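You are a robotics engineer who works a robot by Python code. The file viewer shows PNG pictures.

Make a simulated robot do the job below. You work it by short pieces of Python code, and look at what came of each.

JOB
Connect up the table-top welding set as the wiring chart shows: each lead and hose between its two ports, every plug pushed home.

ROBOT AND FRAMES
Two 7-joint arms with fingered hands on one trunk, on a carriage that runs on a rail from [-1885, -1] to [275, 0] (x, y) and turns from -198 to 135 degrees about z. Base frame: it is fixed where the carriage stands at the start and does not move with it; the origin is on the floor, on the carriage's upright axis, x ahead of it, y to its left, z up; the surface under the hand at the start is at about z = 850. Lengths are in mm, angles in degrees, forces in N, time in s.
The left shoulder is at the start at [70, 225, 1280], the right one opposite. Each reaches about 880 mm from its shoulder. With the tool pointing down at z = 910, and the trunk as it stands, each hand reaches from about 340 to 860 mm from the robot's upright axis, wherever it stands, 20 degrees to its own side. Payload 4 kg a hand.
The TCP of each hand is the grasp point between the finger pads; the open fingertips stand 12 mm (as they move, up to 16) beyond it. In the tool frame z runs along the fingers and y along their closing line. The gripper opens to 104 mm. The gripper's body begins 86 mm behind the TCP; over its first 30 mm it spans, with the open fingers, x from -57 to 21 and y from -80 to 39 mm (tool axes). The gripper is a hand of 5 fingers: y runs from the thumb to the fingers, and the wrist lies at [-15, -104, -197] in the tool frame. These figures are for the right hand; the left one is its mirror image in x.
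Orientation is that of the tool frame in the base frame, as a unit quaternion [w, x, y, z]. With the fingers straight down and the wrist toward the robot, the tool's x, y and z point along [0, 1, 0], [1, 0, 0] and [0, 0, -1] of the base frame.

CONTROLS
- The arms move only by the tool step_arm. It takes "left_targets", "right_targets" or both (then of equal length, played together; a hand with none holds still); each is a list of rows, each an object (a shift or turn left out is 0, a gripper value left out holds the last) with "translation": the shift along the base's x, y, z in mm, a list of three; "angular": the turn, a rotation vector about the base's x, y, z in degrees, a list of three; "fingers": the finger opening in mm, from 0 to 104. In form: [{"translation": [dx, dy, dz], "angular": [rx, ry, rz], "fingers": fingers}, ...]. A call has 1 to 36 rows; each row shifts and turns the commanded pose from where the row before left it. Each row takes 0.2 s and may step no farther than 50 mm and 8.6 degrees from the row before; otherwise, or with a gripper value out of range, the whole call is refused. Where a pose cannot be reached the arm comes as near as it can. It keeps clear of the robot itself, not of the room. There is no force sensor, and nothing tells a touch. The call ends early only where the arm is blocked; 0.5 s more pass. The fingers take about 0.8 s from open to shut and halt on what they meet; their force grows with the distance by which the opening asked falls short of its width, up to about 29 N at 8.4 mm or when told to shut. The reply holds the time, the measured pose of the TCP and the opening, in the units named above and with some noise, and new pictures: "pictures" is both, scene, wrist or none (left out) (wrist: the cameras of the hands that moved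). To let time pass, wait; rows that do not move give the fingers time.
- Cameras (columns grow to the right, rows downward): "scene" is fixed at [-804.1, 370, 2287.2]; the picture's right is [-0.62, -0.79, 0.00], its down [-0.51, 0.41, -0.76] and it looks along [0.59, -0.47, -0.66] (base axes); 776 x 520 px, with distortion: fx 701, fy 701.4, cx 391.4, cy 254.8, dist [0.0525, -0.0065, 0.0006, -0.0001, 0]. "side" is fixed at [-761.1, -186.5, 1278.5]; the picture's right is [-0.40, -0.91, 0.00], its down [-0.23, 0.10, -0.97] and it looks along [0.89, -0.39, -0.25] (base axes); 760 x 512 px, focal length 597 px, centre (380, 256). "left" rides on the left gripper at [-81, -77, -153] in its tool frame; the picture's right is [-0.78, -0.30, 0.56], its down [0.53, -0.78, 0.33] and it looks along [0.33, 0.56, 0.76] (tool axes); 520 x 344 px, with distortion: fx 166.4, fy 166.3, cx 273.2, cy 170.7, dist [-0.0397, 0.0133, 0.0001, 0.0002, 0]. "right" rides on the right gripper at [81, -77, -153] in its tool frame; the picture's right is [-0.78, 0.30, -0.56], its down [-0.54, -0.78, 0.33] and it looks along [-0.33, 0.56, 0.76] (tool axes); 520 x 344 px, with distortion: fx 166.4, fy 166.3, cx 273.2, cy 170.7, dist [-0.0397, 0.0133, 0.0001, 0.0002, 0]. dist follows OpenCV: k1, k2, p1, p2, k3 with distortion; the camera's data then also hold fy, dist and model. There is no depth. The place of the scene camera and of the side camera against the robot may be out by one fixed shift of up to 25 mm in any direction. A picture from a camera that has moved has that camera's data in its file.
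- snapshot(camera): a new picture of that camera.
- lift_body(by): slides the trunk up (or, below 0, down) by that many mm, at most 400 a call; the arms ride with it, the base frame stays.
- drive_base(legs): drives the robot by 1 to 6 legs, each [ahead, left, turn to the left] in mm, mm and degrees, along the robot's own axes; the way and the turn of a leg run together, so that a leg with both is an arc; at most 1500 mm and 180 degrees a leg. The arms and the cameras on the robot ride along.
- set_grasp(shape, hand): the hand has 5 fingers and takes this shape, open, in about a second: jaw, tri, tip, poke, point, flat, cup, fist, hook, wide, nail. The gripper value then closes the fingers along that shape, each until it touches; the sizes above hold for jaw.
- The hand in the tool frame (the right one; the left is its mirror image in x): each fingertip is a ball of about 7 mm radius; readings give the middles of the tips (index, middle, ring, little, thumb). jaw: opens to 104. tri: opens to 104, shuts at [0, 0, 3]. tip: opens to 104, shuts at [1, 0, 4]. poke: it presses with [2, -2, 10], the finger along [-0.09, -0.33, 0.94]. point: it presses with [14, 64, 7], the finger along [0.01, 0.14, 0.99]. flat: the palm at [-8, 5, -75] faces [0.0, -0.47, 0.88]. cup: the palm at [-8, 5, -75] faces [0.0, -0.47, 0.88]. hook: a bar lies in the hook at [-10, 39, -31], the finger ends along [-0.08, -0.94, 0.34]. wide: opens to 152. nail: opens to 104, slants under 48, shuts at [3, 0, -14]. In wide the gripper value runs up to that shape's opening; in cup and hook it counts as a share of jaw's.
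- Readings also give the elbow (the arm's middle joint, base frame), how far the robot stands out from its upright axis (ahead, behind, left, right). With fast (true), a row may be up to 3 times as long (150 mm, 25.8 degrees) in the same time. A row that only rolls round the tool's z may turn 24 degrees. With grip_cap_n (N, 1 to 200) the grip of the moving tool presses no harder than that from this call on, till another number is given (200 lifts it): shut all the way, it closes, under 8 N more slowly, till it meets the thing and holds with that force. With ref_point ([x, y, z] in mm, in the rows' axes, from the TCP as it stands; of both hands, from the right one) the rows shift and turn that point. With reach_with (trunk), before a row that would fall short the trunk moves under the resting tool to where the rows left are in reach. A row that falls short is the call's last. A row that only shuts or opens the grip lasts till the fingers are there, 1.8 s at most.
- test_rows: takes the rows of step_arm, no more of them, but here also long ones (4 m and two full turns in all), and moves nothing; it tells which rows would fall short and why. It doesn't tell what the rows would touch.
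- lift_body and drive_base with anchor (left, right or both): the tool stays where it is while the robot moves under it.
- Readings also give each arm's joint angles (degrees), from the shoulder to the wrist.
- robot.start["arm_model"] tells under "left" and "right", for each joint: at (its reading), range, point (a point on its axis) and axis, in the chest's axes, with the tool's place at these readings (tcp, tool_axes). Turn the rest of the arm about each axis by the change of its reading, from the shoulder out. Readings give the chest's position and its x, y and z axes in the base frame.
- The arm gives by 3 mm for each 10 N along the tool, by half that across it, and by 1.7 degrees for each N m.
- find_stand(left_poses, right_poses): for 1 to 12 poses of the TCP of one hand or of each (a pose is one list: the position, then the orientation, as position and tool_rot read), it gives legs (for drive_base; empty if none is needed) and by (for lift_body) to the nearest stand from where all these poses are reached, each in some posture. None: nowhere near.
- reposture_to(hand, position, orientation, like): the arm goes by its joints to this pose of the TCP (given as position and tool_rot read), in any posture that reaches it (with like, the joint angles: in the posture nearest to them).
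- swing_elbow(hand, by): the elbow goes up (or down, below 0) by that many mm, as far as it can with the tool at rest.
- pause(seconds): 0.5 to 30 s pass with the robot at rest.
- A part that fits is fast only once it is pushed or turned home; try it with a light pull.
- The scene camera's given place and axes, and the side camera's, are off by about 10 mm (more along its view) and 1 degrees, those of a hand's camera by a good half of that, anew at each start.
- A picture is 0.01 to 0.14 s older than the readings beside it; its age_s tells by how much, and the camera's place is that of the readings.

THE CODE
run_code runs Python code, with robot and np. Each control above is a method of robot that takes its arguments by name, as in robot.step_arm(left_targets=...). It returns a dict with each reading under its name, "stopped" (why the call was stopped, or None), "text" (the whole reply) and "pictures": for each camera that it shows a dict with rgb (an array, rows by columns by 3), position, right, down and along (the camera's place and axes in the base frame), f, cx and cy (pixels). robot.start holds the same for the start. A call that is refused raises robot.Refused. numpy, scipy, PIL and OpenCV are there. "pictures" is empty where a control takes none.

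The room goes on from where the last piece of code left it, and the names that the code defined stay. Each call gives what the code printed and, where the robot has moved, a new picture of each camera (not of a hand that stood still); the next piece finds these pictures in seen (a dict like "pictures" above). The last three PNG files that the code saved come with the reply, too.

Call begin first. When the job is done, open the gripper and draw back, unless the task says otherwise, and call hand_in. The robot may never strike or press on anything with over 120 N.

Request:
begin()

```text
The code runs in /workdir/runs/start0.
t: 0.0
left_position: [575.9, -56.2, 1281.7]
left_tool_rot: [0.0, 0.706, 0.708, 0.0]
left_width: 103.8
left_shape: jaw
left_fingertips: [[-5.4, 57.5, 2.8], [11.5, 58.4, 3.8], [28.1, 60.6, -0.1], [43.2, 56.7, -19.3], [-0.7, -59.3, 1.9]]
left_joint angles: [97.9, 5.2, -65.1, 83.0, 57.3, -105.5, 66.8]
left_elbow: [407.0, 236.8, 1335.5]
right_position: [357.3, -514.4, 1229.4]
right_tool_rot: [0.0, 0.707, 0.707, 0.0]
right_width: 103.7
right_shape: jaw
right_fingertips: [[5.7, 57.9, 3.4], [-10.9, 59.4, 4.1], [-27.7, 59.6, -0.4], [-42.4, 56.5, -19.8], [-0.1, -58.6, 2.4]]
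right_joint angles: [-9.2, 68.0, 60.4, 116.1, 81.3, -107.1, 6.9]
right_elbow: [63.7, -549.9, 1170.4]
trunk travel left (down, up): [-775.0, 165.0]
robot x, y, heading: [0.8, 0.7, 0.1]
stands out: [652.0, 2105.0, 309.0, 609.0]
chest position: [0.4, 0.2, 1278.8]
chest axes: [[1.0, 0.0, 0.0], [0.0, 1.0, 0.0], [0.0, 0.0, 1.0]]
at 0 s; pictures: scene, right, left, side
```

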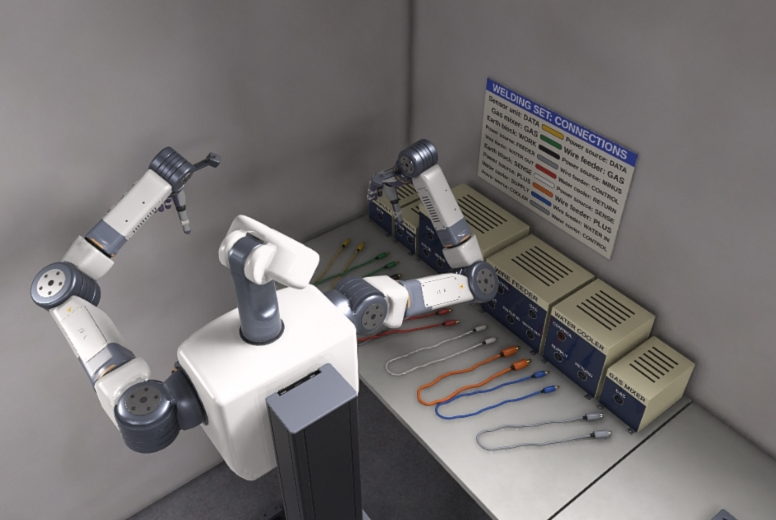

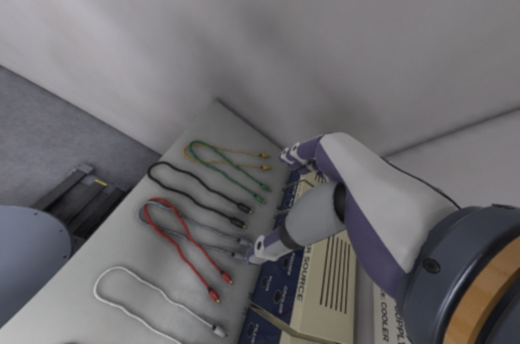

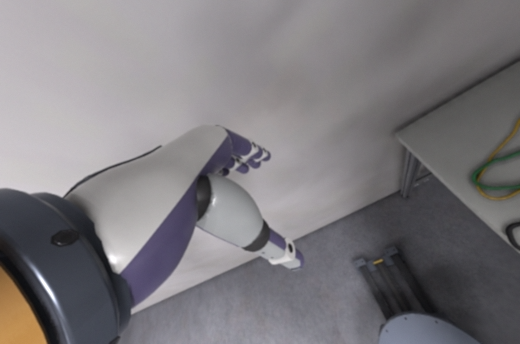

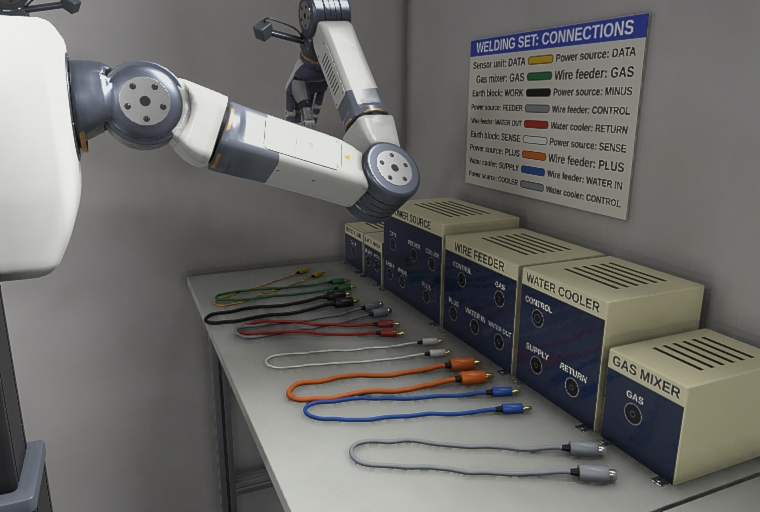

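```python
import numpy as np, cv2, json, os
from PIL import Image
s=robot.start
print(s.keys())
for k,v in s.items():
    if k not in ('pictures','text'): print(k, v)
for c,p in s['pictures'].items():
    print(c, {k:v for k,v in p.items() if k!='rgb'})
def zoom(p,box,sc,name):
    im=p['rgb'] if isinstance(p,dict) else p
    x0,y0,x1,y1=box
    z=cv2.resize(np.ascontiguousarray(im[y0:y1,x0:x1]),None,fx=sc,fy=sc,interpolation=cv2.INTER_CUBIC)
    Image.fromarray(z).save(name)
zoom(s['pictures']['side'],(450,0,670,230),4,'a.png')
zoom(s['pictures']['side'],(330,190,760,512),3,'b.png')
zoom(s['pictures']['side'],(180,240,520,440),4,'c.png')
```

```text
dict_keys(['stopped', 'text', 't', 'left_position', 'left_tool_rot', 'left_width', 'left_shape', 'left_fingertips', 'left_joint angles', 'left_elbow', 'right_position', 'right_tool_rot', 'right_width', 'right_shape', 'right_fingertips', 'right_joint angles', 'right_elbow', 'trunk travel left (down, up)', 'robot x, y, heading', 'stands out', 'chest position', 'chest axes', 'pictures', 'arm_model'])
stopped None
t 0.0
left_position [575.9, -56.2, 1281.7]
left_tool_rot [0.0, 0.706, 0.708, 0.0]
left_width 103.8
left_shape jaw
left_fingertips [[-5.4, 57.5, 2.8], [11.5, 58.4, 3.8], [28.1, 60.6, -0.1], [43.2, 56.7, -19.3], [-0.7, -59.3, 1.9]]
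left_joint angles [97.9, 5.2, -65.1, 83.0, 57.3, -105.5, 66.8]
left_elbow [407.0, 236.8, 1335.5]
right_position [357.3, -514.4, 1229.4]
right_tool_rot [0.0, 0.707, 0.707, 0.0]
right_width 103.7
right_shape jaw
right_fingertips [[5.7, 57.9, 3.4], [-10.9, 59.4, 4.1], [-27.7, 59.6, -0.4], [-42.4, 56.5, -19.8], [-0.1, -58.6, 2.4]]
right_joint angles [-9.2, 68.0, 60.4, 116.1, 81.3, -107.1, 6.9]
right_elbow [63.7, -549.9, 1170.4]
trunk travel left (down, up) [-775.0, 165.0]
robot x, y, heading [0.8, 0.7, 0.1]
stands out [652.0, 2105.0, 309.0, 609.0]
chest position [0.4, 0.2, 1278.8]
chest axes [[1.0, 0.0, 0.0], [0.0, 1.0, 0.0], [0.0, 0.0, 1.0]]
arm_model {'left': {'at': [97.86, 5.22, -65.06, 83.02, 57.27, -105.51, 66.79], 'range': [[-66.0, 170.0], [-23.0, 147.0], [-147.0, 147.0], [2.0, 144.0], [-164.0, 164.0], [-115.0, 115.0], [-172.0, 172.0]], 'point': [[70.0, 155.0, 0.0], [70.0, 225.0, 0.0], [170.6, 234.3, 13.9], [405.8, 237.8, 54.9], [440.1, 151.2, 101.9], [471.3, -41.5, 198.1], [504.4, -41.4, 154.2]], 'axis': [[0.0, -1.0, 0.0], [-0.1368, 0.0, 0.9906], [-0.9865, -0.0909, -0.1363], [0.162, -0.4199, -0.893], [-0.1437, 0.8853, -0.4423], [-0.7336, -0.3953, -0.5528], [-0.6016, -0.0006, 0.7988]], 'slides': [False, False, False, False, False, False, False], 'tcp': [575.8, -56.4, 0.8], 'tool_axes': [[-0.0014, 1.0, -0.0003], [1.0, 0.0014, -0.0003], [-0.0003, -0.0003, -1.0]]}, 'right': {'at': [-9.19, 67.98, 60.37, 116.08, 81.31, -107.13, 6.91], 'range': [[-66.0, 170.0], [-23.0, 147.0], [-147.0, 147.0], [2.0, 144.0], [-164.0, 164.0], [-115.0, 115.0], [-172.0, 172.0]], 'point': [[70.0, -155.0, 0.0], [70.0, -225.0, 0.0], [63.9, -319.6, -37.8], [61.9, -546.7, -111.5], [125.7, -554.5, -29.3], [252.0, -529.5, 146.1], [285.1, -529.5, 102.2]], 'axis': [[0.0, -1.0, 0.0], [-0.9872, 0.0, 0.1597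], [-0.0599, -0.927, -0.3701], [-0.7848, -0.1854, 0.5913], [0.5803, 0.1149, 0.8062], [0.0963, -0.9927, 0.0722], [0.6019, 0.0003, -0.7986]], 'slides': [False, False, False, False, False, False, False], 'tcp': [356.4, -514.4, -51.1], 'tool_axes': [[-0.0003, 1.0, 0.0002], [1.0, 0.0003, 0.0001], [0.0001, 0.0002, -1.0]]}}
scene {'position': array([-804.1,  370. , 2287.2]), 'right': array([-0.6189, -0.7855,  0.    ]), 'down': array([-0.5146,  0.4055, -0.7554]), 'along': array([ 0.5934, -0.4675, -0.6552]), 'f': 701.0, 'cx': 391.4, 'cy': 254.8, 'fy': 701.4, 'dist': array([ 0.0525, -0.0065,  0.0006, -0.0001,  0.    ]), 'model': 'radial', 'age_s': 0.048}
right {'position': array([ 279.3, -432.9, 1382.1]), 'right': array([ 0.2962, -0.7755,  0.5575]), 'down': array([-0.7771, -0.5351, -0.3314]), 'along': array([ 0.5553, -0.3349, -0.7612]), 'f': 166.4, 'cx': 273.2, 'cy': 170.7, 'fy': 166.3, 'dist': array([-0.0397,  0.0133,  0.0001,  0.0002,  0.    ]), 'model': 'radial', 'age_s': 0.045}
left {'position': array([ 499.8, -139. , 1434.1]), 'right': array([-0.2956, -0.7764, -0.5566]), 'down': array([-0.7777,  0.5339, -0.3319]), 'along': array([ 0.5549,  0.3348, -0.7616]), 'f': 166.4, 'cx': 273.2, 'cy': 170.7, 'fy': 166.3, 'dist': array([-0.0397,  0.0133,  0.0001,  0.0002,  0.    ]), 'model': 'radial', 'age_s': 0.039}
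side {'position': array([-761.1, -186.5, 1278.5]), 'right': array([-0.4039, -0.9148,  0.    ]), 'down': array([-0.2289,  0.1011, -0.9682]), 'along': array([ 0.8857, -0.391 , -0.2502]), 'f': 596.7, 'cx': 380.0, 'cy': 256.0, 'age_s': 0.056}
at 0 s; pictures: a.png, b.png, c.png
```

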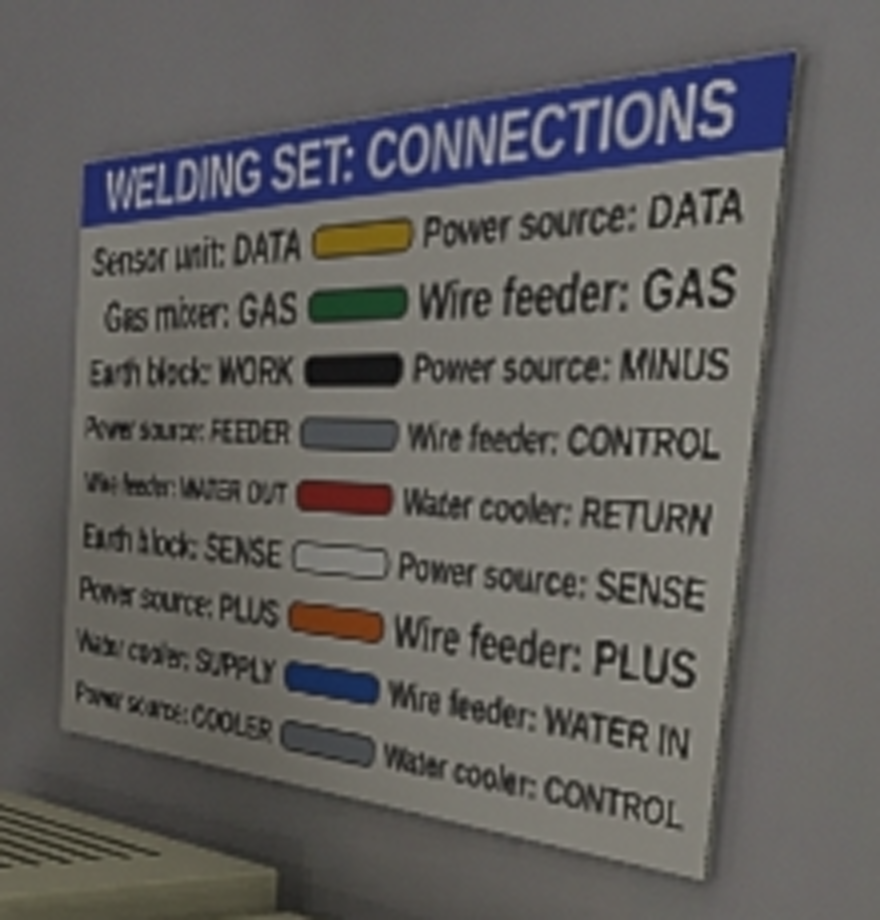

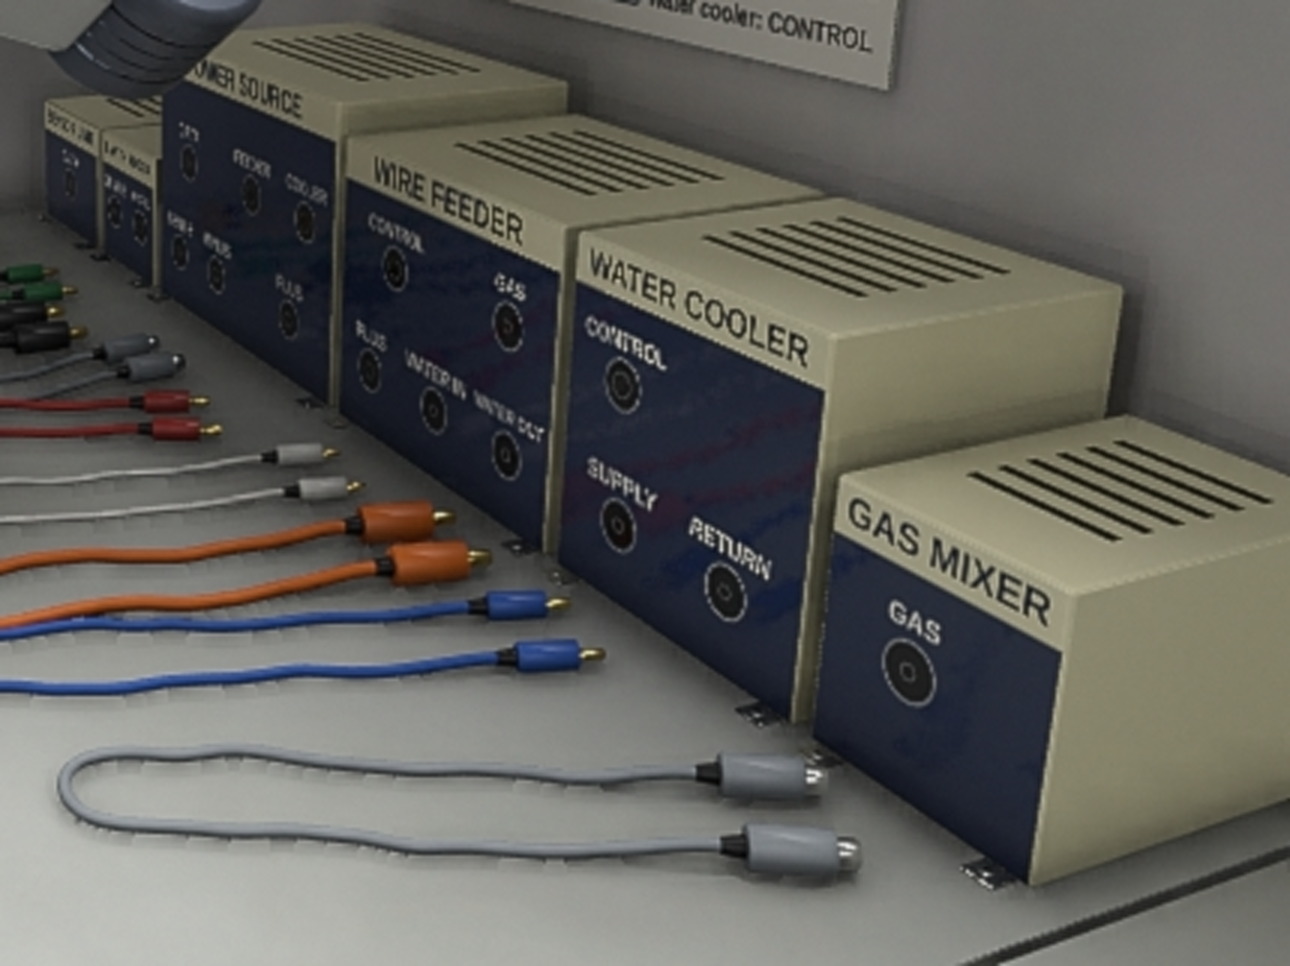

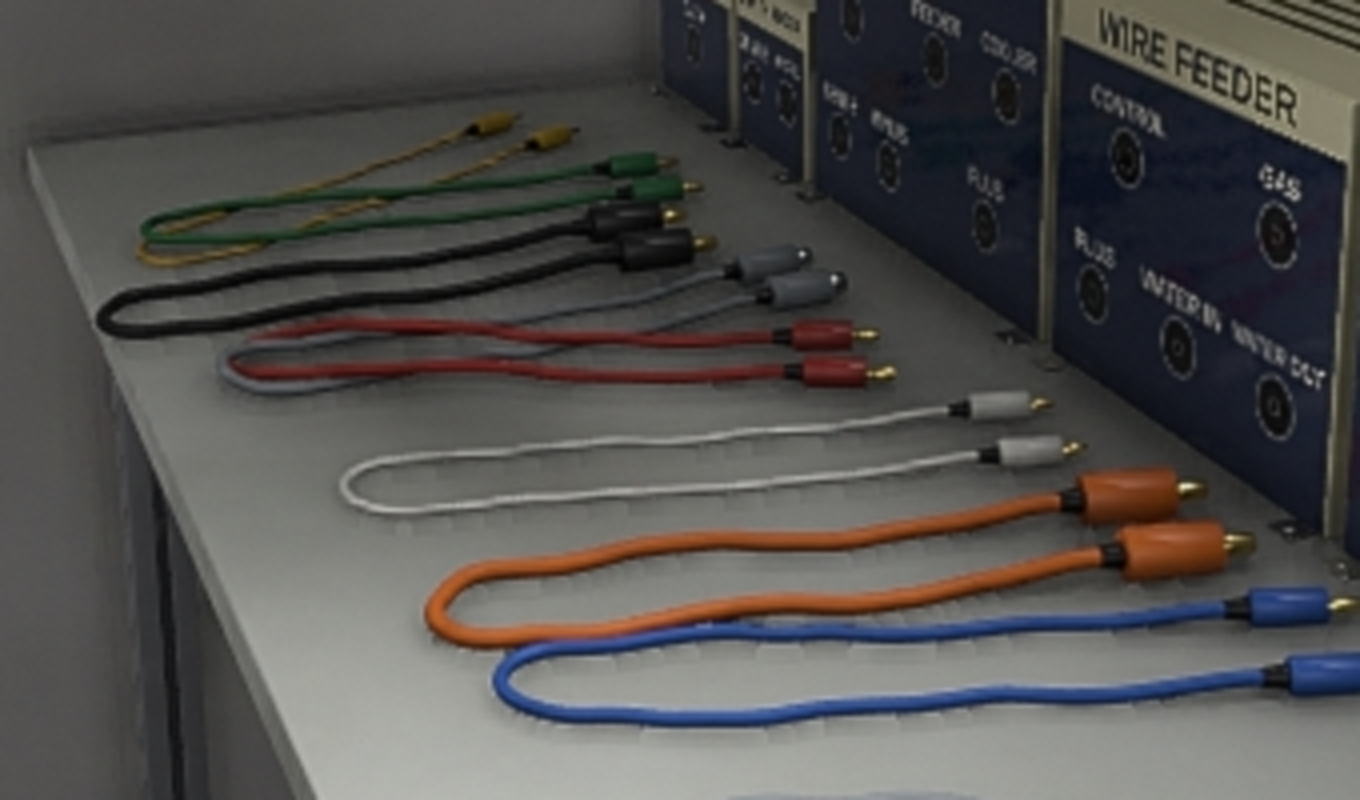

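```python
from scipy.spatial.transform import Rotation as Rot
np.set_printoptions(precision=1,suppress=True,linewidth=160)
def camK(p):
    return np.array([[p['f'],0,p['cx']],[0,p.get('fy',p['f']),p['cy']],[0,0,1.]]), np.array(p.get('dist',np.zeros(5)),float)
def camR(p): return np.array([p['right'],p['down'],p['along']],float)  # rows
def ray(p,uv):
    K,D=camK(p)
    x=cv2.undistortPointsIter(np.array([[uv]],float),K,D,None,None,(3,50,1e-9))[0,0]
    d=camR(p).T@np.array([x[0],x[1],1.]); return d/np.linalg.norm(d)
def proj(p,X):
    X=np.asarray(X,float); sh=X.shape[:-1]
    c=(X.reshape(-1,3)-p['position'])@camR(p).T
    K,D=camK(p)
    z=np.where(c[:,2]>1e-3,c[:,2],np.nan)
    x=c[:,0]/z;y=c[:,1]/z;r2=x*x+y*y
    k=1+D[0]*r2+D[1]*r2*r2+D[4]*r2**3
    xd=x*k+2*D[2]*x*y+D[3]*(r2+2*x*x); yd=y*k+D[2]*(r2+2*y*y)+2*D[3]*x*y
    return np.stack([K[0,0]*xd+K[0,2],K[1,1]*yd+K[1,2]],-1).reshape(sh+(2,))
def hit(p,uv,ax,val):
    d=ray(p,uv); t=(val-p['position'][ax])/d[ax]; return p['position']+t*d
def tri(obs):
    A=np.zeros((3,3));b=np.zeros(3)
    for p,uv in obs:
        d=ray(p,uv);M=np.eye(3)-np.outer(d,d);A+=M;b+=M@p['position']
    X=np.linalg.solve(A,b)
    return X,[float(np.linalg.norm(proj(p,X)-uv)) for p,uv in obs]
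def rect(p,origin,ex,ey,w,h,res):
    # image of plane: pixel (i,j)= origin+ex*i*res+ey*j*res
    ii,jj=np.meshgrid(np.arange(w),np.arange(h))
    X=np.array(origin,float)+ii[...,None]*res*np.array(ex,float)+jj[...,None]*res*np.array(ey,float)
    uv=np.nan_to_num(proj(p,X),nan=-10).astype(np.float32)
    return cv2.remap(p['rgb'],uv[...,0],uv[...,1],cv2.INTER_CUBIC)
def topview(p,xr,yr,z,res,grid=100):
    # robot's view when facing -y : image right = -x, image down = +y
    w=int((xr[1]-xr[0])/res);h=int((yr[1]-yr[0])/res)
    im=rect(p,(xr[1],yr[0],z),(-1,0,0),(0,1,0),w,h,res).copy()
    if grid:
        for x in range(int(np.ceil(xr[0]/grid))*grid,int(xr[1])+1,grid):
            i=int((xr[1]-x)/res); cv2.line(im,(i,0),(i,8),(255,255,0),1); cv2.putText(im,str(x),(i+2,20),0,0.4,(255,255,0),1)
        for y in range(int(np.ceil(yr[0]/grid))*grid,int(yr[1])+1,grid):
            j=int((y-yr[0])/res); cv2.line(im,(0,j),(8,j),(255,255,0),1); cv2.putText(im,str(y),(10,j+4),0,0.4,(255,255,0),1)
    return im
def frontview(p,xr,zr,y,res,grid=50):
    w=int((xr[1]-xr[0])/res);h=int((zr[1]-zr[0])/res)
    im=rect(p,(xr[1],y,zr[1]),(-1,0,0),(0,0,-1),w,h,res).copy()
    if grid:
        for x in range(int(np.ceil(xr[0]/grid))*grid,int(xr[1])+1,grid):
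            i=int((xr[1]-x)/res); cv2.line(im,(i,0),(i,8),(255,255,0),1); cv2.putText(im,str(x),(i+2,20),0,0.4,(255,255,0),1)
        for z in range(int(np.ceil(zr[0]/grid))*grid,int(zr[1])+1,grid):
            j=int((zr[1]-z)/res); cv2.line(im,(0,j),(8,j),(255,255,0),1); cv2.putText(im,str(z),(10,j+4),0,0.4,(255,255,0),1)
    return im
def save(im,n): Image.fromarray(im).save(n)
P0=s['pictures']
save(topview(P0['scene'],(-500,1000),(-1100,-200),855,1.2),'a.png')
save(topview(P0['side'],(-500,1000),(-1100,-200),855,1.2),'b.png')
print(tri([(P0['scene'],(637,432)),(P0['side'],(673,484))]))
print(tri([(P0['scene'],(619,398)),(P0['side'],(633,414))]))
print(tri([(P0['scene'],(584,376)),(P0['side'],(572,387))]))
print(tri([(P0['scene'],(603,435)),(P0['side'],(593,473))]))
save(topview(P0['right'],(-500,1000),(-1100,-200),855,1.2),'c.png')
```

```text
(array([-392. , -681. ,  896.8]), [0.426497846164589, 0.9628060567723495])
(array([-319.3, -696.2,  936.1]), [0.48134127915157726, 0.9978713204272024])
(array([-220.9, -693.9,  924.1]), [0.12517160483161524, 0.26540928364139477])
(array([-352.4, -608.4,  904.6]), [0.2649550621642694, 0.6139779631428122])
at 0 s; pictures: a.png, b.png, c.png
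```

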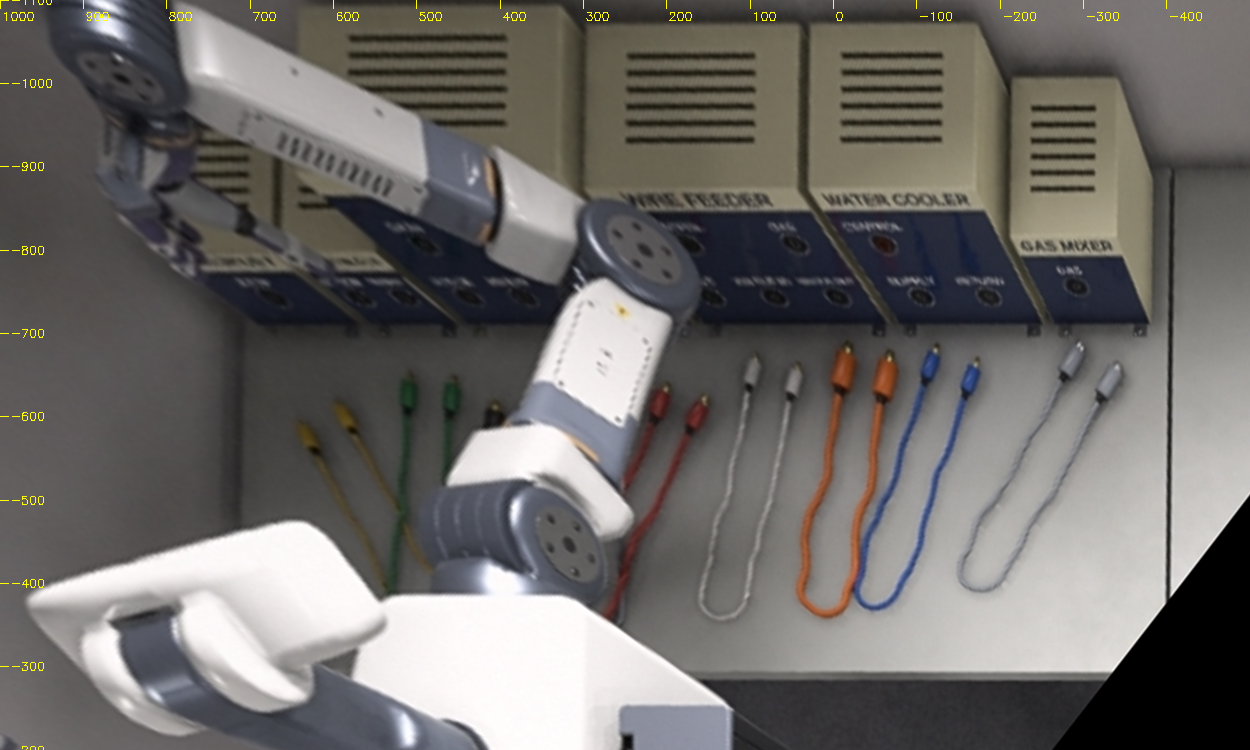

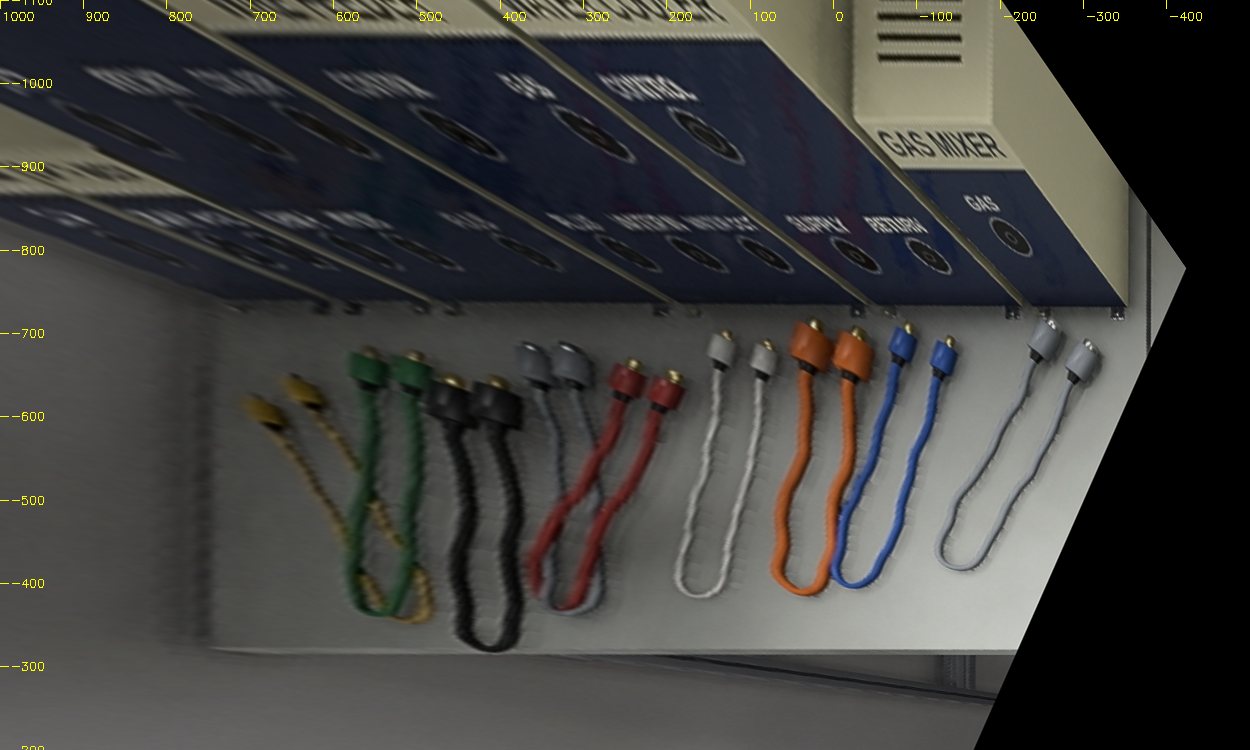

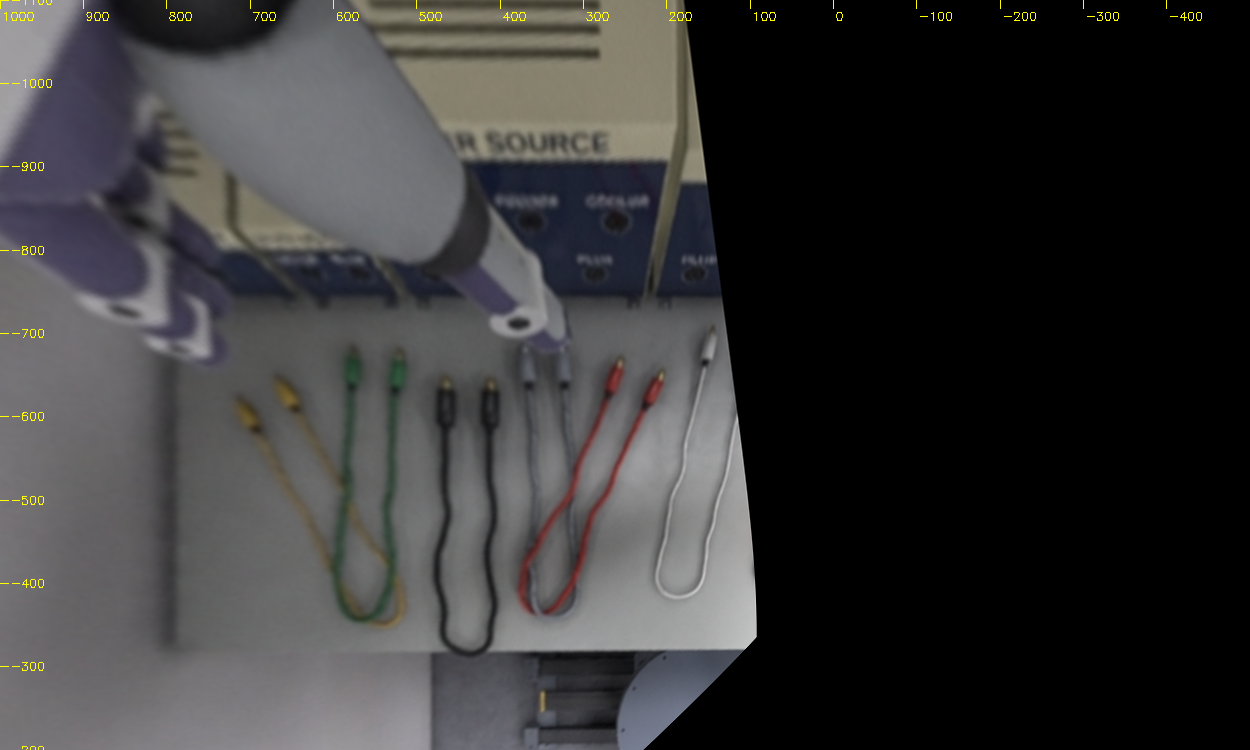

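```python
import time,datetime
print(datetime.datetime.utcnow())
r=robot.drive_base(legs=[[0,0,-90]])
print(r['text'])
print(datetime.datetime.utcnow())
```

```text
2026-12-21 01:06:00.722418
t: 4.4
left_position: [-71.4, -573.3, 1280.7]
left_tool_rot: [0.0, 1.0, -0.012, 0.001]
left_width: 103.8
left_shape: jaw
left_fingertips: [[-5.4, 57.5, 2.8], [11.5, 58.4, 3.8], [28.1, 60.6, -0.1], [43.2, 56.7, -19.3], [-0.7, -59.3, 1.9]]
left_joint angles: [97.9, 5.2, -65.1, 83.0, 57.3, -105.5, 66.8]
left_elbow: [223.6, -413.3, 1333.8]
right_position: [-523.2, -343.3, 1229.5]
right_tool_rot: [-0.001, 1.0, -0.014, 0.0]
right_width: 103.8
right_shape: jaw
right_fingertips: [[5.7, 57.9, 3.4], [-10.9, 59.4, 4.1], [-27.7, 59.6, -0.4], [-42.4, 56.5, -19.8], [-0.1, -58.6, 2.4]]
right_joint angles: [-9.2, 68.0, 60.4, 116.1, 81.3, -107.1, 6.9]
right_elbow: [-549.2, -49.2, 1168.6]
trunk travel left (down, up): [-775.0, 165.0]
robot x, y, heading: [1.5, -3.8, -91.3]
stands out: [652.0, 228.0, 498.0, 2108.0]
chest position: [0.9, -0.1, 1278.8]
chest axes: [[-0.026, -0.9997, -0.0002], [0.9997, -0.026, -0.0004], [0.0004, -0.0002, 1.0]]
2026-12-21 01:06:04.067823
at 4 s; pictures: scene, right, left, side
```

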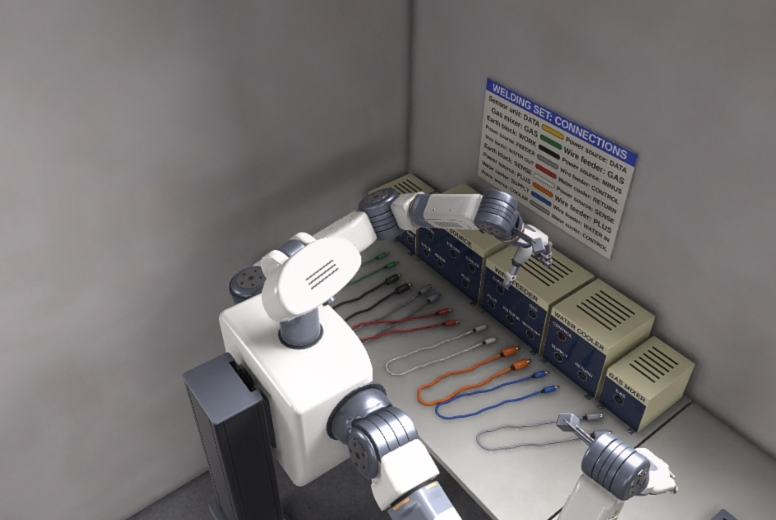

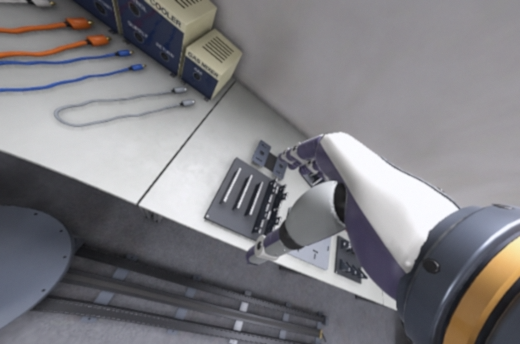

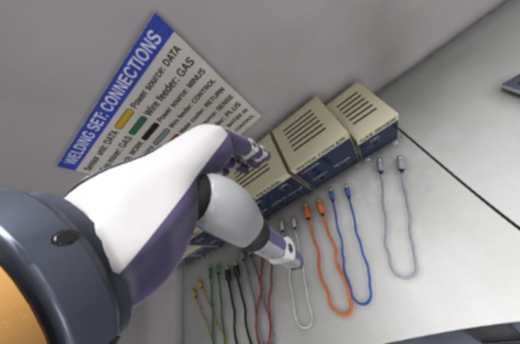

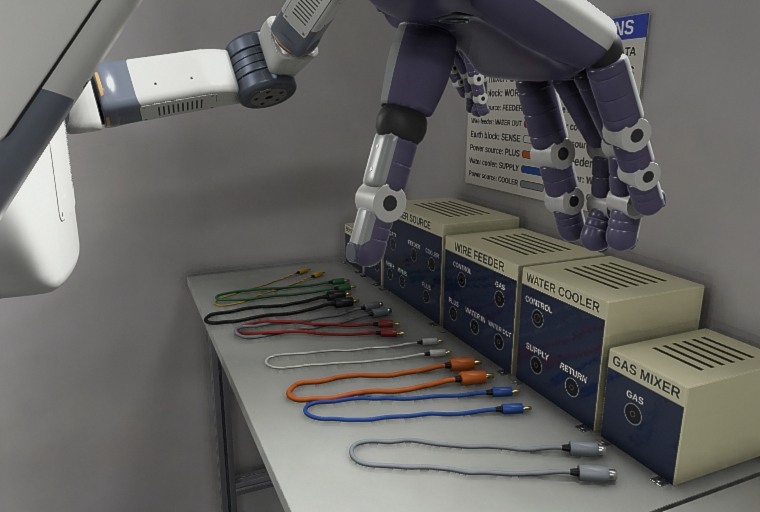

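```python
ims=[];ims2=[]
for sh in ['jaw','tri','tip','nail']:
    r=robot.set_grasp(shape=sh,hand='right')
    row=[];row2=[]
    for w in [45,18]:
        r=robot.step_arm(right_targets=[{'fingers':w}],pictures='wrist')
        print(sh,w,r['right_width'],r['right_fingertips'])
        p=robot.snapshot(camera='side')['pictures']['side']
        row.append(p['rgb'][0:310,330:700]); row2.append(r['pictures']['right']['rgb'][80:330,180:480])
    ims.append(np.vstack(row));ims2.append(np.vstack(row2))
save(np.hstack(ims),'a.png');save(np.hstack(ims2),'b.png')
```

```text
jaw 45 43.3 [[6.0, 29.2, 4.9], [-10.5, 30.0, 4.0], [-26.8, 29.6, -0.5], [-42.3, 32.1, -12.5], [-0.1, -29.8, 3.0]]
jaw 18 17.0 [[5.6, 13.0, 3.2], [-10.9, 15.3, 3.4], [-27.6, 16.0, 0.1], [-42.8, 17.3, -11.8], [0.1, -13.6, 1.0]]
tri 45 44.7 [[7.8, 29.0, 3.5], [-8.5, 29.1, 4.5], [-24.9, -7.7, -55.2], [-36.2, -8.3, -62.3], [0.3, -29.7, 3.3]]
tri 18 16.6 [[10.1, 15.3, 4.0], [-9.7, 15.7, 3.1], [-24.5, -7.5, -56.6], [-36.2, -8.3, -62.3], [0.9, -13.9, 3.1]]
tip 45 43.0 [[-0.6, 28.3, 4.2], [-8.9, -2.7, -48.1], [-24.1, -6.5, -56.2], [-37.2, -9.5, -61.9], [-0.9, -29.7, 2.5]]
tip 18 16.9 [[-0.5, 15.8, 3.8], [-8.7, -3.5, -47.0], [-25.1, -8.1, -54.5], [-35.1, -7.6, -62.0], [-0.2, -17.1, 3.0]]
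nail 45 43.5 [[1.0, 29.1, -14.4], [-8.7, -3.5, -47.0], [-25.1, -8.1, -54.5], [-37.1, -8.3, -61.5], [1.2, -30.6, -15.4]]
nail 18 17.2 [[3.0, 13.8, -14.2], [-8.1, -3.6, -49.0], [-25.9, -6.9, -56.5], [-36.9, -8.4, -61.6], [2.8, -15.7, -15.8]]
at 20 s; pictures: scene, right, side, a.png, b.png
```

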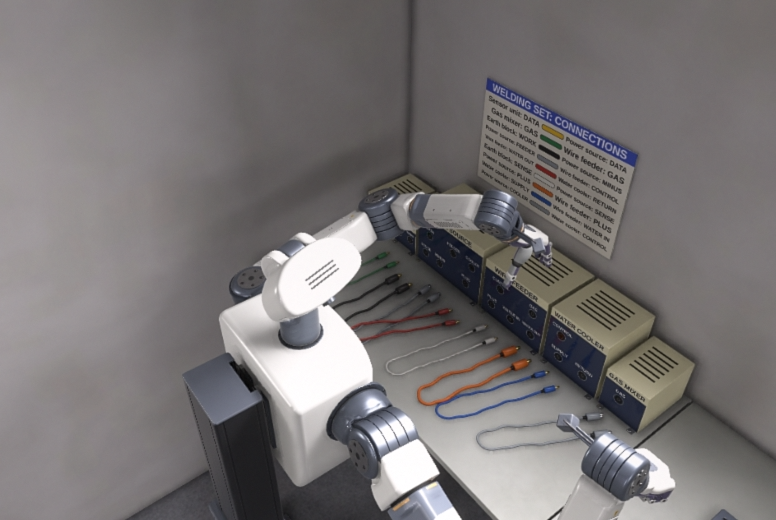

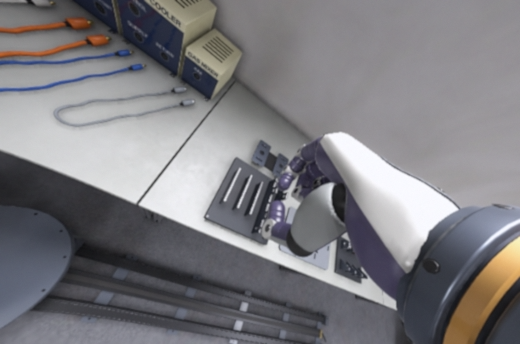

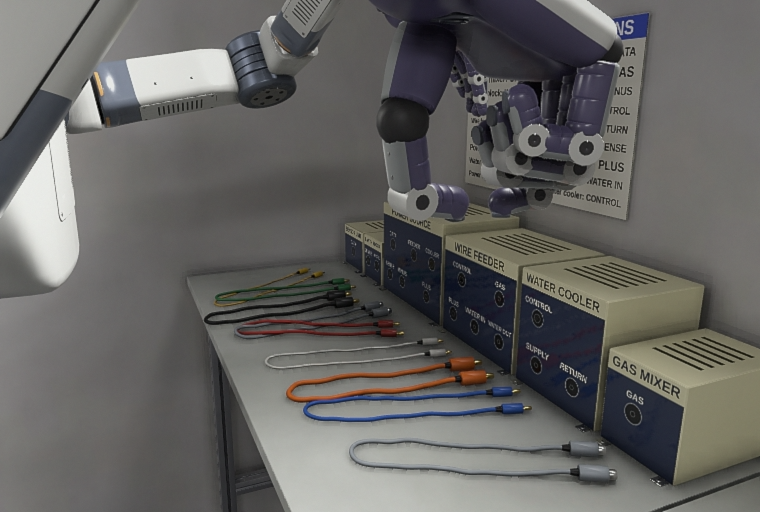

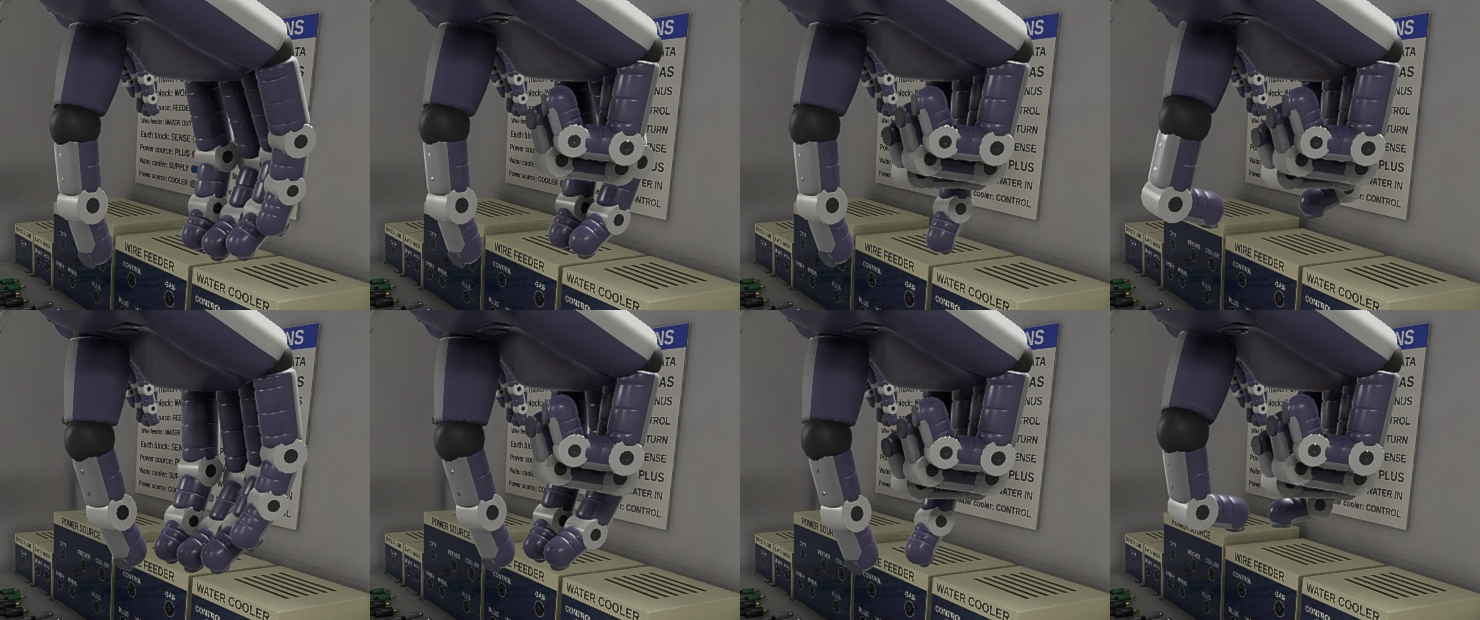

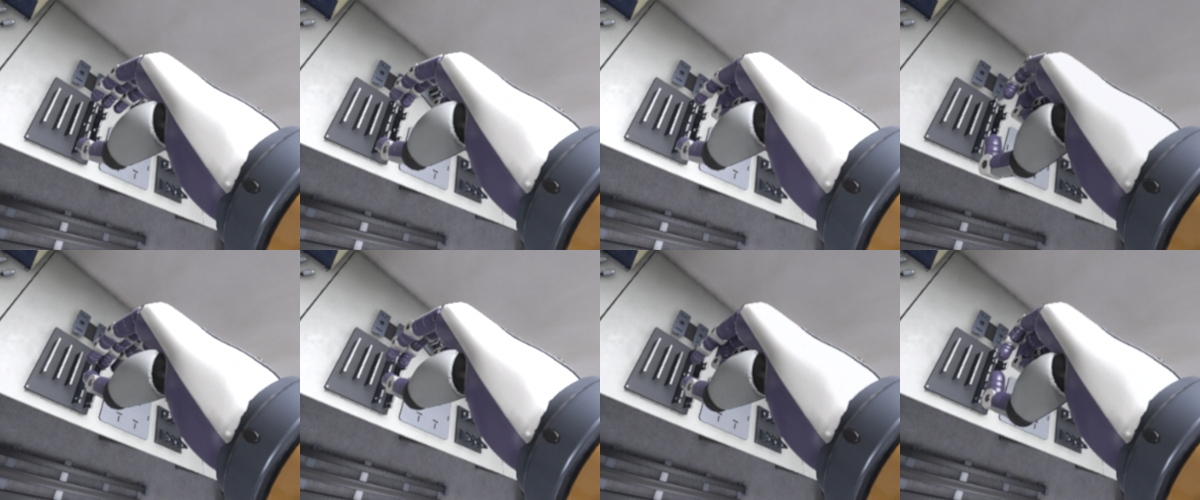

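```python
AM=s['arm_model']
def fk_chest(h,q):
    m=AM[h]; R=np.eye(3); t=np.zeros(3); pts=[];axs=[]
    for i in range(7):
        p=R@np.array(m['point'][i])+t; a=R@np.array(m['axis'][i]); a/=np.linalg.norm(a)
        pts.append(p);axs.append(a)
        Ri=Rot.from_rotvec(a*np.radians(q[i]-m['at'][i])).as_matrix()
        R=Ri@R; t=Ri@(t-p)+p
    return R@np.array(m['tcp'])+t, R@np.array(m['tool_axes']).T, np.array(pts), np.array(axs)
def q2R(q): return Rot.from_quat([q[1],q[2],q[3],q[0]]).as_matrix()
def R2q(R):
    x=Rot.from_matrix(R).as_quat(); return [float(x[3]),float(x[0]),float(x[1]),float(x[2])]
LAST={}
def upd(r):
    LAST.update({k:v for k,v in r.items() if k not in('pictures',)}); return r
def read(): return upd(robot.snapshot(camera='side'))
def pose(h,r=None):
    r=r or LAST
    return np.array(r[h+'_position'],float), q2R(r[h+'_tool_rot'])
rs=[robot.snapshot(camera='right') for i in range(12)]
print(rs[0].keys()); print(rs[0]['text'])
for r in rs: print(r.get('t'),r.get('right_position'),r.get('right_tool_rot'),r['pictures']['right']['position'],np.round(r['pictures']['right']['along'],4).tolist())
```

```text
dict_keys(['stopped', 'text', 'taken', 'pictures'])
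taken
None None None [-440.4 -268.8 1381.8] [-0.3486, -0.5476, -0.7607]
None None None [-440.4 -268.8 1381.8] [-0.3486, -0.5476, -0.7607]
None None None [-440.4 -268.8 1381.8] [-0.3486, -0.5476, -0.7607]
None None None [-440.4 -268.8 1381.8] [-0.3486, -0.5476, -0.7607]
None None None [-440.4 -268.8 1381.8] [-0.3486, -0.5476, -0.7607]
None None None [-440.4 -268.8 1381.8] [-0.3486, -0.5476, -0.7607]
None None None [-440.4 -268.8 1381.8] [-0.3486, -0.5476, -0.7607]
None None None [-440.4 -268.8 1381.8] [-0.3486, -0.5476, -0.7607]
None None None [-440.4 -268.8 1381.8] [-0.3486, -0.5476, -0.7607]
None None None [-440.4 -268.8 1381.8] [-0.3486, -0.5476, -0.7607]
None None None [-440.4 -268.8 1381.8] [-0.3486, -0.5476, -0.7607]
None None None [-440.4 -268.8 1381.8] [-0.3486, -0.5476, -0.7607]
at 20 s; pictures: none, as the robot has not moved
```

```python
def read(): return upd(robot.pause(seconds=0.5))
for i in range(8):
    r=read(); p=robot.snapshot(camera='right')['pictures']['right']
    T,R=pose('right')
    print(r['t'],r['right_position'],r['right_tool_rot'],r['left_position'],r['chest position'],r['robot x, y, heading'],p['position'],np.round(R.T@(p['position']-T),2).tolist(),np.round(R.T@p['along'],4).tolist())
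def chest(r=None):
    r=r or LAST
    return np.array(r['chest position'],float), np.array(r['chest axes'],float).T
cp,cR=chest()
for h in ['left','right']:
    t,R,pts,ax=fk_chest(h,r[h+'_joint angles']); print(cp+cR@t, r[h+'_position'], cp+cR@pts[3], r[h+'_elbow'])
```

```text
20.3 [-523.7, -343.5, 1228.9] [-0.001, 1.0, -0.014, 0.0] [-71.7, -574.8, 1280.6] [0.4, 0.2, 1278.8] [1.5, -3.8, -91.3] [-440.4 -268.8 1381.8] [81.17, -77.31, -152.75] [-0.3331, 0.5586, 0.7596]
20.9 [-523.7, -343.6, 1228.9] [-0.001, 1.0, -0.014, 0.0] [-71.7, -574.8, 1280.6] [0.4, 0.2, 1278.8] [1.5, -3.8, -91.3] [-440.4 -268.8 1381.8] [81.17, -77.41, -152.75] [-0.3331, 0.5586, 0.7597]
21.4 [-523.7, -343.6, 1228.9] [-0.001, 1.0, -0.014, 0.0] [-71.7, -574.8, 1280.6] [0.4, 0.2, 1278.8] [1.5, -3.8, -91.3] [-440.4 -268.8 1381.8] [81.17, -77.41, -152.75] [-0.3331, 0.5586, 0.7596]
21.9 [-523.7, -343.6, 1228.9] [-0.001, 1.0, -0.014, 0.0] [-71.7, -574.8, 1280.6] [0.4, 0.2, 1278.8] [1.5, -3.8, -91.3] [-440.4 -268.8 1381.8] [81.17, -77.41, -152.75] [-0.3331, 0.5586, 0.7596]
22.4 [-523.7, -343.6, 1228.9] [-0.001, 1.0, -0.014, 0.0] [-71.7, -574.8, 1280.6] [0.4, 0.2, 1278.8] [1.5, -3.8, -91.3] [-440.4 -268.8 1381.8] [81.17, -77.41, -152.75] [-0.3331, 0.5586, 0.7596]
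22.9 [-523.7, -343.6, 1228.9] [-0.001, 1.0, -0.014, 0.0] [-71.7, -574.8, 1280.6] [0.4, 0.2, 1278.8] [1.5, -3.8, -91.3] [-440.4 -268.8 1381.8] [81.17, -77.41, -152.75] [-0.3331, 0.5586, 0.7596]
23.4 [-523.7, -343.6, 1228.9] [-0.001, 1.0, -0.014, 0.0] [-71.7, -574.8, 1280.6] [0.4, 0.2, 1278.8] [1.5, -3.8, -91.3] [-440.4 -268.8 1381.8] [81.17, -77.41, -152.75] [-0.3331, 0.5586, 0.7596]
23.9 [-523.7, -343.6, 1228.9] [-0.001, 1.0, -0.014, 0.0] [-71.7, -574.8, 1280.6] [0.4, 0.2, 1278.8] [1.5, -3.8, -91.3] [-440.4 -268.8 1381.8] [81.17, -77.41, -152.75] [-0.3331, 0.5586, 0.7596]
[ -71.3 -573.9 1279.7] [-71.7, -574.8, 1280.6] [ 227.3 -411.7 1333.9] [223.6, -413.3, 1333.8]
[-523.3 -342.6 1228. ] [-523.7, -343.6, 1228.9] [-547.8  -47.2 1167.4] [-545.7, -46.9, 1168.7]
at 24 s; pictures: scene, side
```

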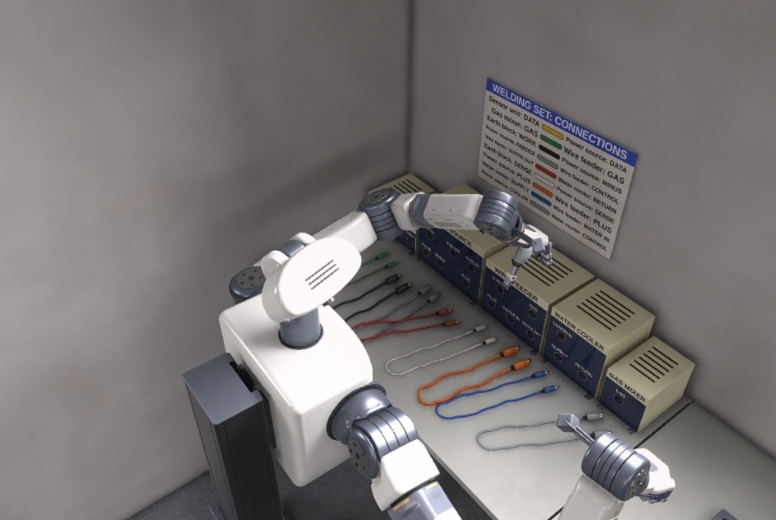

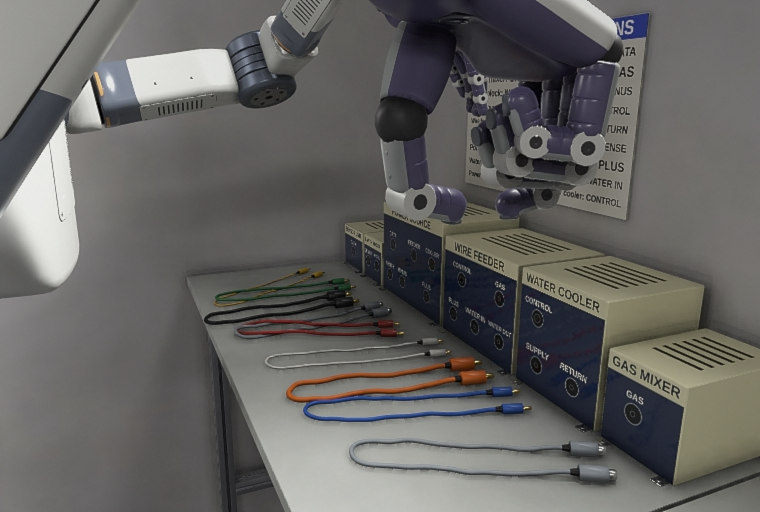

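```python
def Rx(a): return Rot.from_euler('x',a,degrees=True).as_matrix()
def Ry(a): return Rot.from_euler('y',a,degrees=True).as_matrix()
def Rz(a): return Rot.from_euler('z',a,degrees=True).as_matrix()
def toolR(h,th=30,yaw=0,roll=0,opt='A'):
    sg=(1 if h=='right' else -1)*(1 if opt=='A' else -1)
    y=np.array([sg,0,0.]); z=np.array([0,-np.sin(np.radians(th)),-np.cos(np.radians(th))]); x=np.cross(y,z)
    return Rz(yaw)@Ry(roll)@np.column_stack([x,y,z])
from scipy.optimize import least_squares
def ik(h,T,R,cp,cR,q0):
    Tc=cR.T@(np.array(T)-cp); Rc=cR.T@R; rg=np.array(AM[h]['range'])
    def f(q):
        t,Rr,_,_=fk_chest(h,q)
        return np.r_[t-Tc,200*Rot.from_matrix(Rr@Rc.T).as_rotvec(),0.01*(q-q0)]
    o=least_squares(f,np.clip(q0,rg[:,0]+3,rg[:,1]-3),bounds=(rg[:,0]+2,rg[:,1]-2))
    t,Rr,pts,_=fk_chest(h,o.x)
    return o.x,np.linalg.norm(o.fun[:6]),cp+pts@cR.T
q0=np.array([30,30,0,90,0,0,0.])
for opt in 'AB':
  for h in ['right','left']:
    for T in [(-250,-650,860),(0,-650,860),(250,-650,860),(0,-700,1000)]:
        q,e,pts=ik(h,T,toolR(h,30,opt=opt),cp,cR,q0)
        print(opt,h,T,q,round(e,1),pts[3],pts[5])
```

```text
A right (-250, -650, 860) [  32.4   23.9  -16.3   67.9   67.   -68.6 -102.5] 0.0 [-363.8 -244.3 1024.7] [-354.4 -564.5 1038.3]
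A right (0, -650, 860) [ 38.9   7.7 -40.3  68.4  51.  -54.1 -74.6] 0.0 [-265.  -287.3 1024.7] [-104.4 -564.5 1038.3]
A right (250, -650, 860) [ 63.1 -21.  -89.9  28.2  77.9 -24.6 -55.9] 16.5 [ -93.2 -344.1 1138.4] [ 130.7 -550.  1037. ]
A right (0, -700, 1000) [ 52.1   3.6 -33.1  66.9  50.5 -68.9 -71.3] 0.0 [-244.3 -342.1 1083.2] [-104.4 -614.5 1178.3]
A left (-250, -650, 860) [ 63.9 -21.  -89.2  24.1  81.4 -26.1 -58.7] 3.6 [  75.6 -350.5 1142.5] [-142.4 -561.2 1038.2]
A left (0, -650, 860) [ 37.8  12.2 -40.7  72.   51.7 -53.3 -71.5] 0.0 [ 276.9 -294.5 1023.5] [ 104.5 -564.4 1038.4]
A left (250, -650, 860) [  29.2   27.8  -14.8   71.1   69.   -67.6 -100.9] 0.0 [ 373.1 -244.7 1023.8] [ 354.5 -564.5 1038.4]
A left (0, -700, 1000) [ 50.9   8.4 -33.4  71.   51.7 -68.8 -68.7] 0.0 [ 254.7 -349.4 1078.6] [ 104.5 -614.5 1178.4]
B right (-250, -650, 860) [ 24.8 -18.7   8.8  76.  -57.7 -70.   99.1] 0.0 [-124.3 -219.9  993.8] [-145.6 -538.4 1023.3]
B right (0, -650, 860) [ 43.3 -21.  -40.5  40.9 -31.5 -92.6 141.1] 0.0 [ -98.5 -293.1 1061.8] [ 104.4 -538.4 1023.3]
B right (250, -650, 860) [ 60.2 -21.  -90.   45.3  23.4 -79.9 166. ] 121.9 [ -93.  -336.6 1124.5] [ 188.4 -471.7 1051.2]
B right (0, -700, 1000) [  59.   -21.   -40.5   41.9  -22.1 -101.8  132.6] 0.0 [ -99.8 -343.3 1130.9] [ 104.4 -588.4 1163.3]
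B left (-250, -650, 860) [ 61.2 -21.  -90.   42.3  25.1 -81.5 166.7] 110.2 [  75.8 -343.7 1129.3] [-204.8 -477.9 1051.5]
B left (0, -650, 860) [ 38.7 -21.  -29.5  46.6 -42.5 -92.3 136.4] 0.0 [  86.9 -282.1 1044.9] [-104.6 -538.4 1023.3]
B left (250, -650, 860) [ 23.6 -18.4  12.3  79.2 -57.9 -69.7  97.4] 0.0 [ 116.4 -220.8  990. ] [ 145.5 -538.4 1023.3]
B left (0, -700, 1000) [  53.9  -21.   -28.9   47.9  -35.2 -102.3  126.9] 0.0 [  85.7 -336.2 1108.2] [-104.6 -588.4 1163.3]
at 24 s; pictures: none, as the robot has not moved
```

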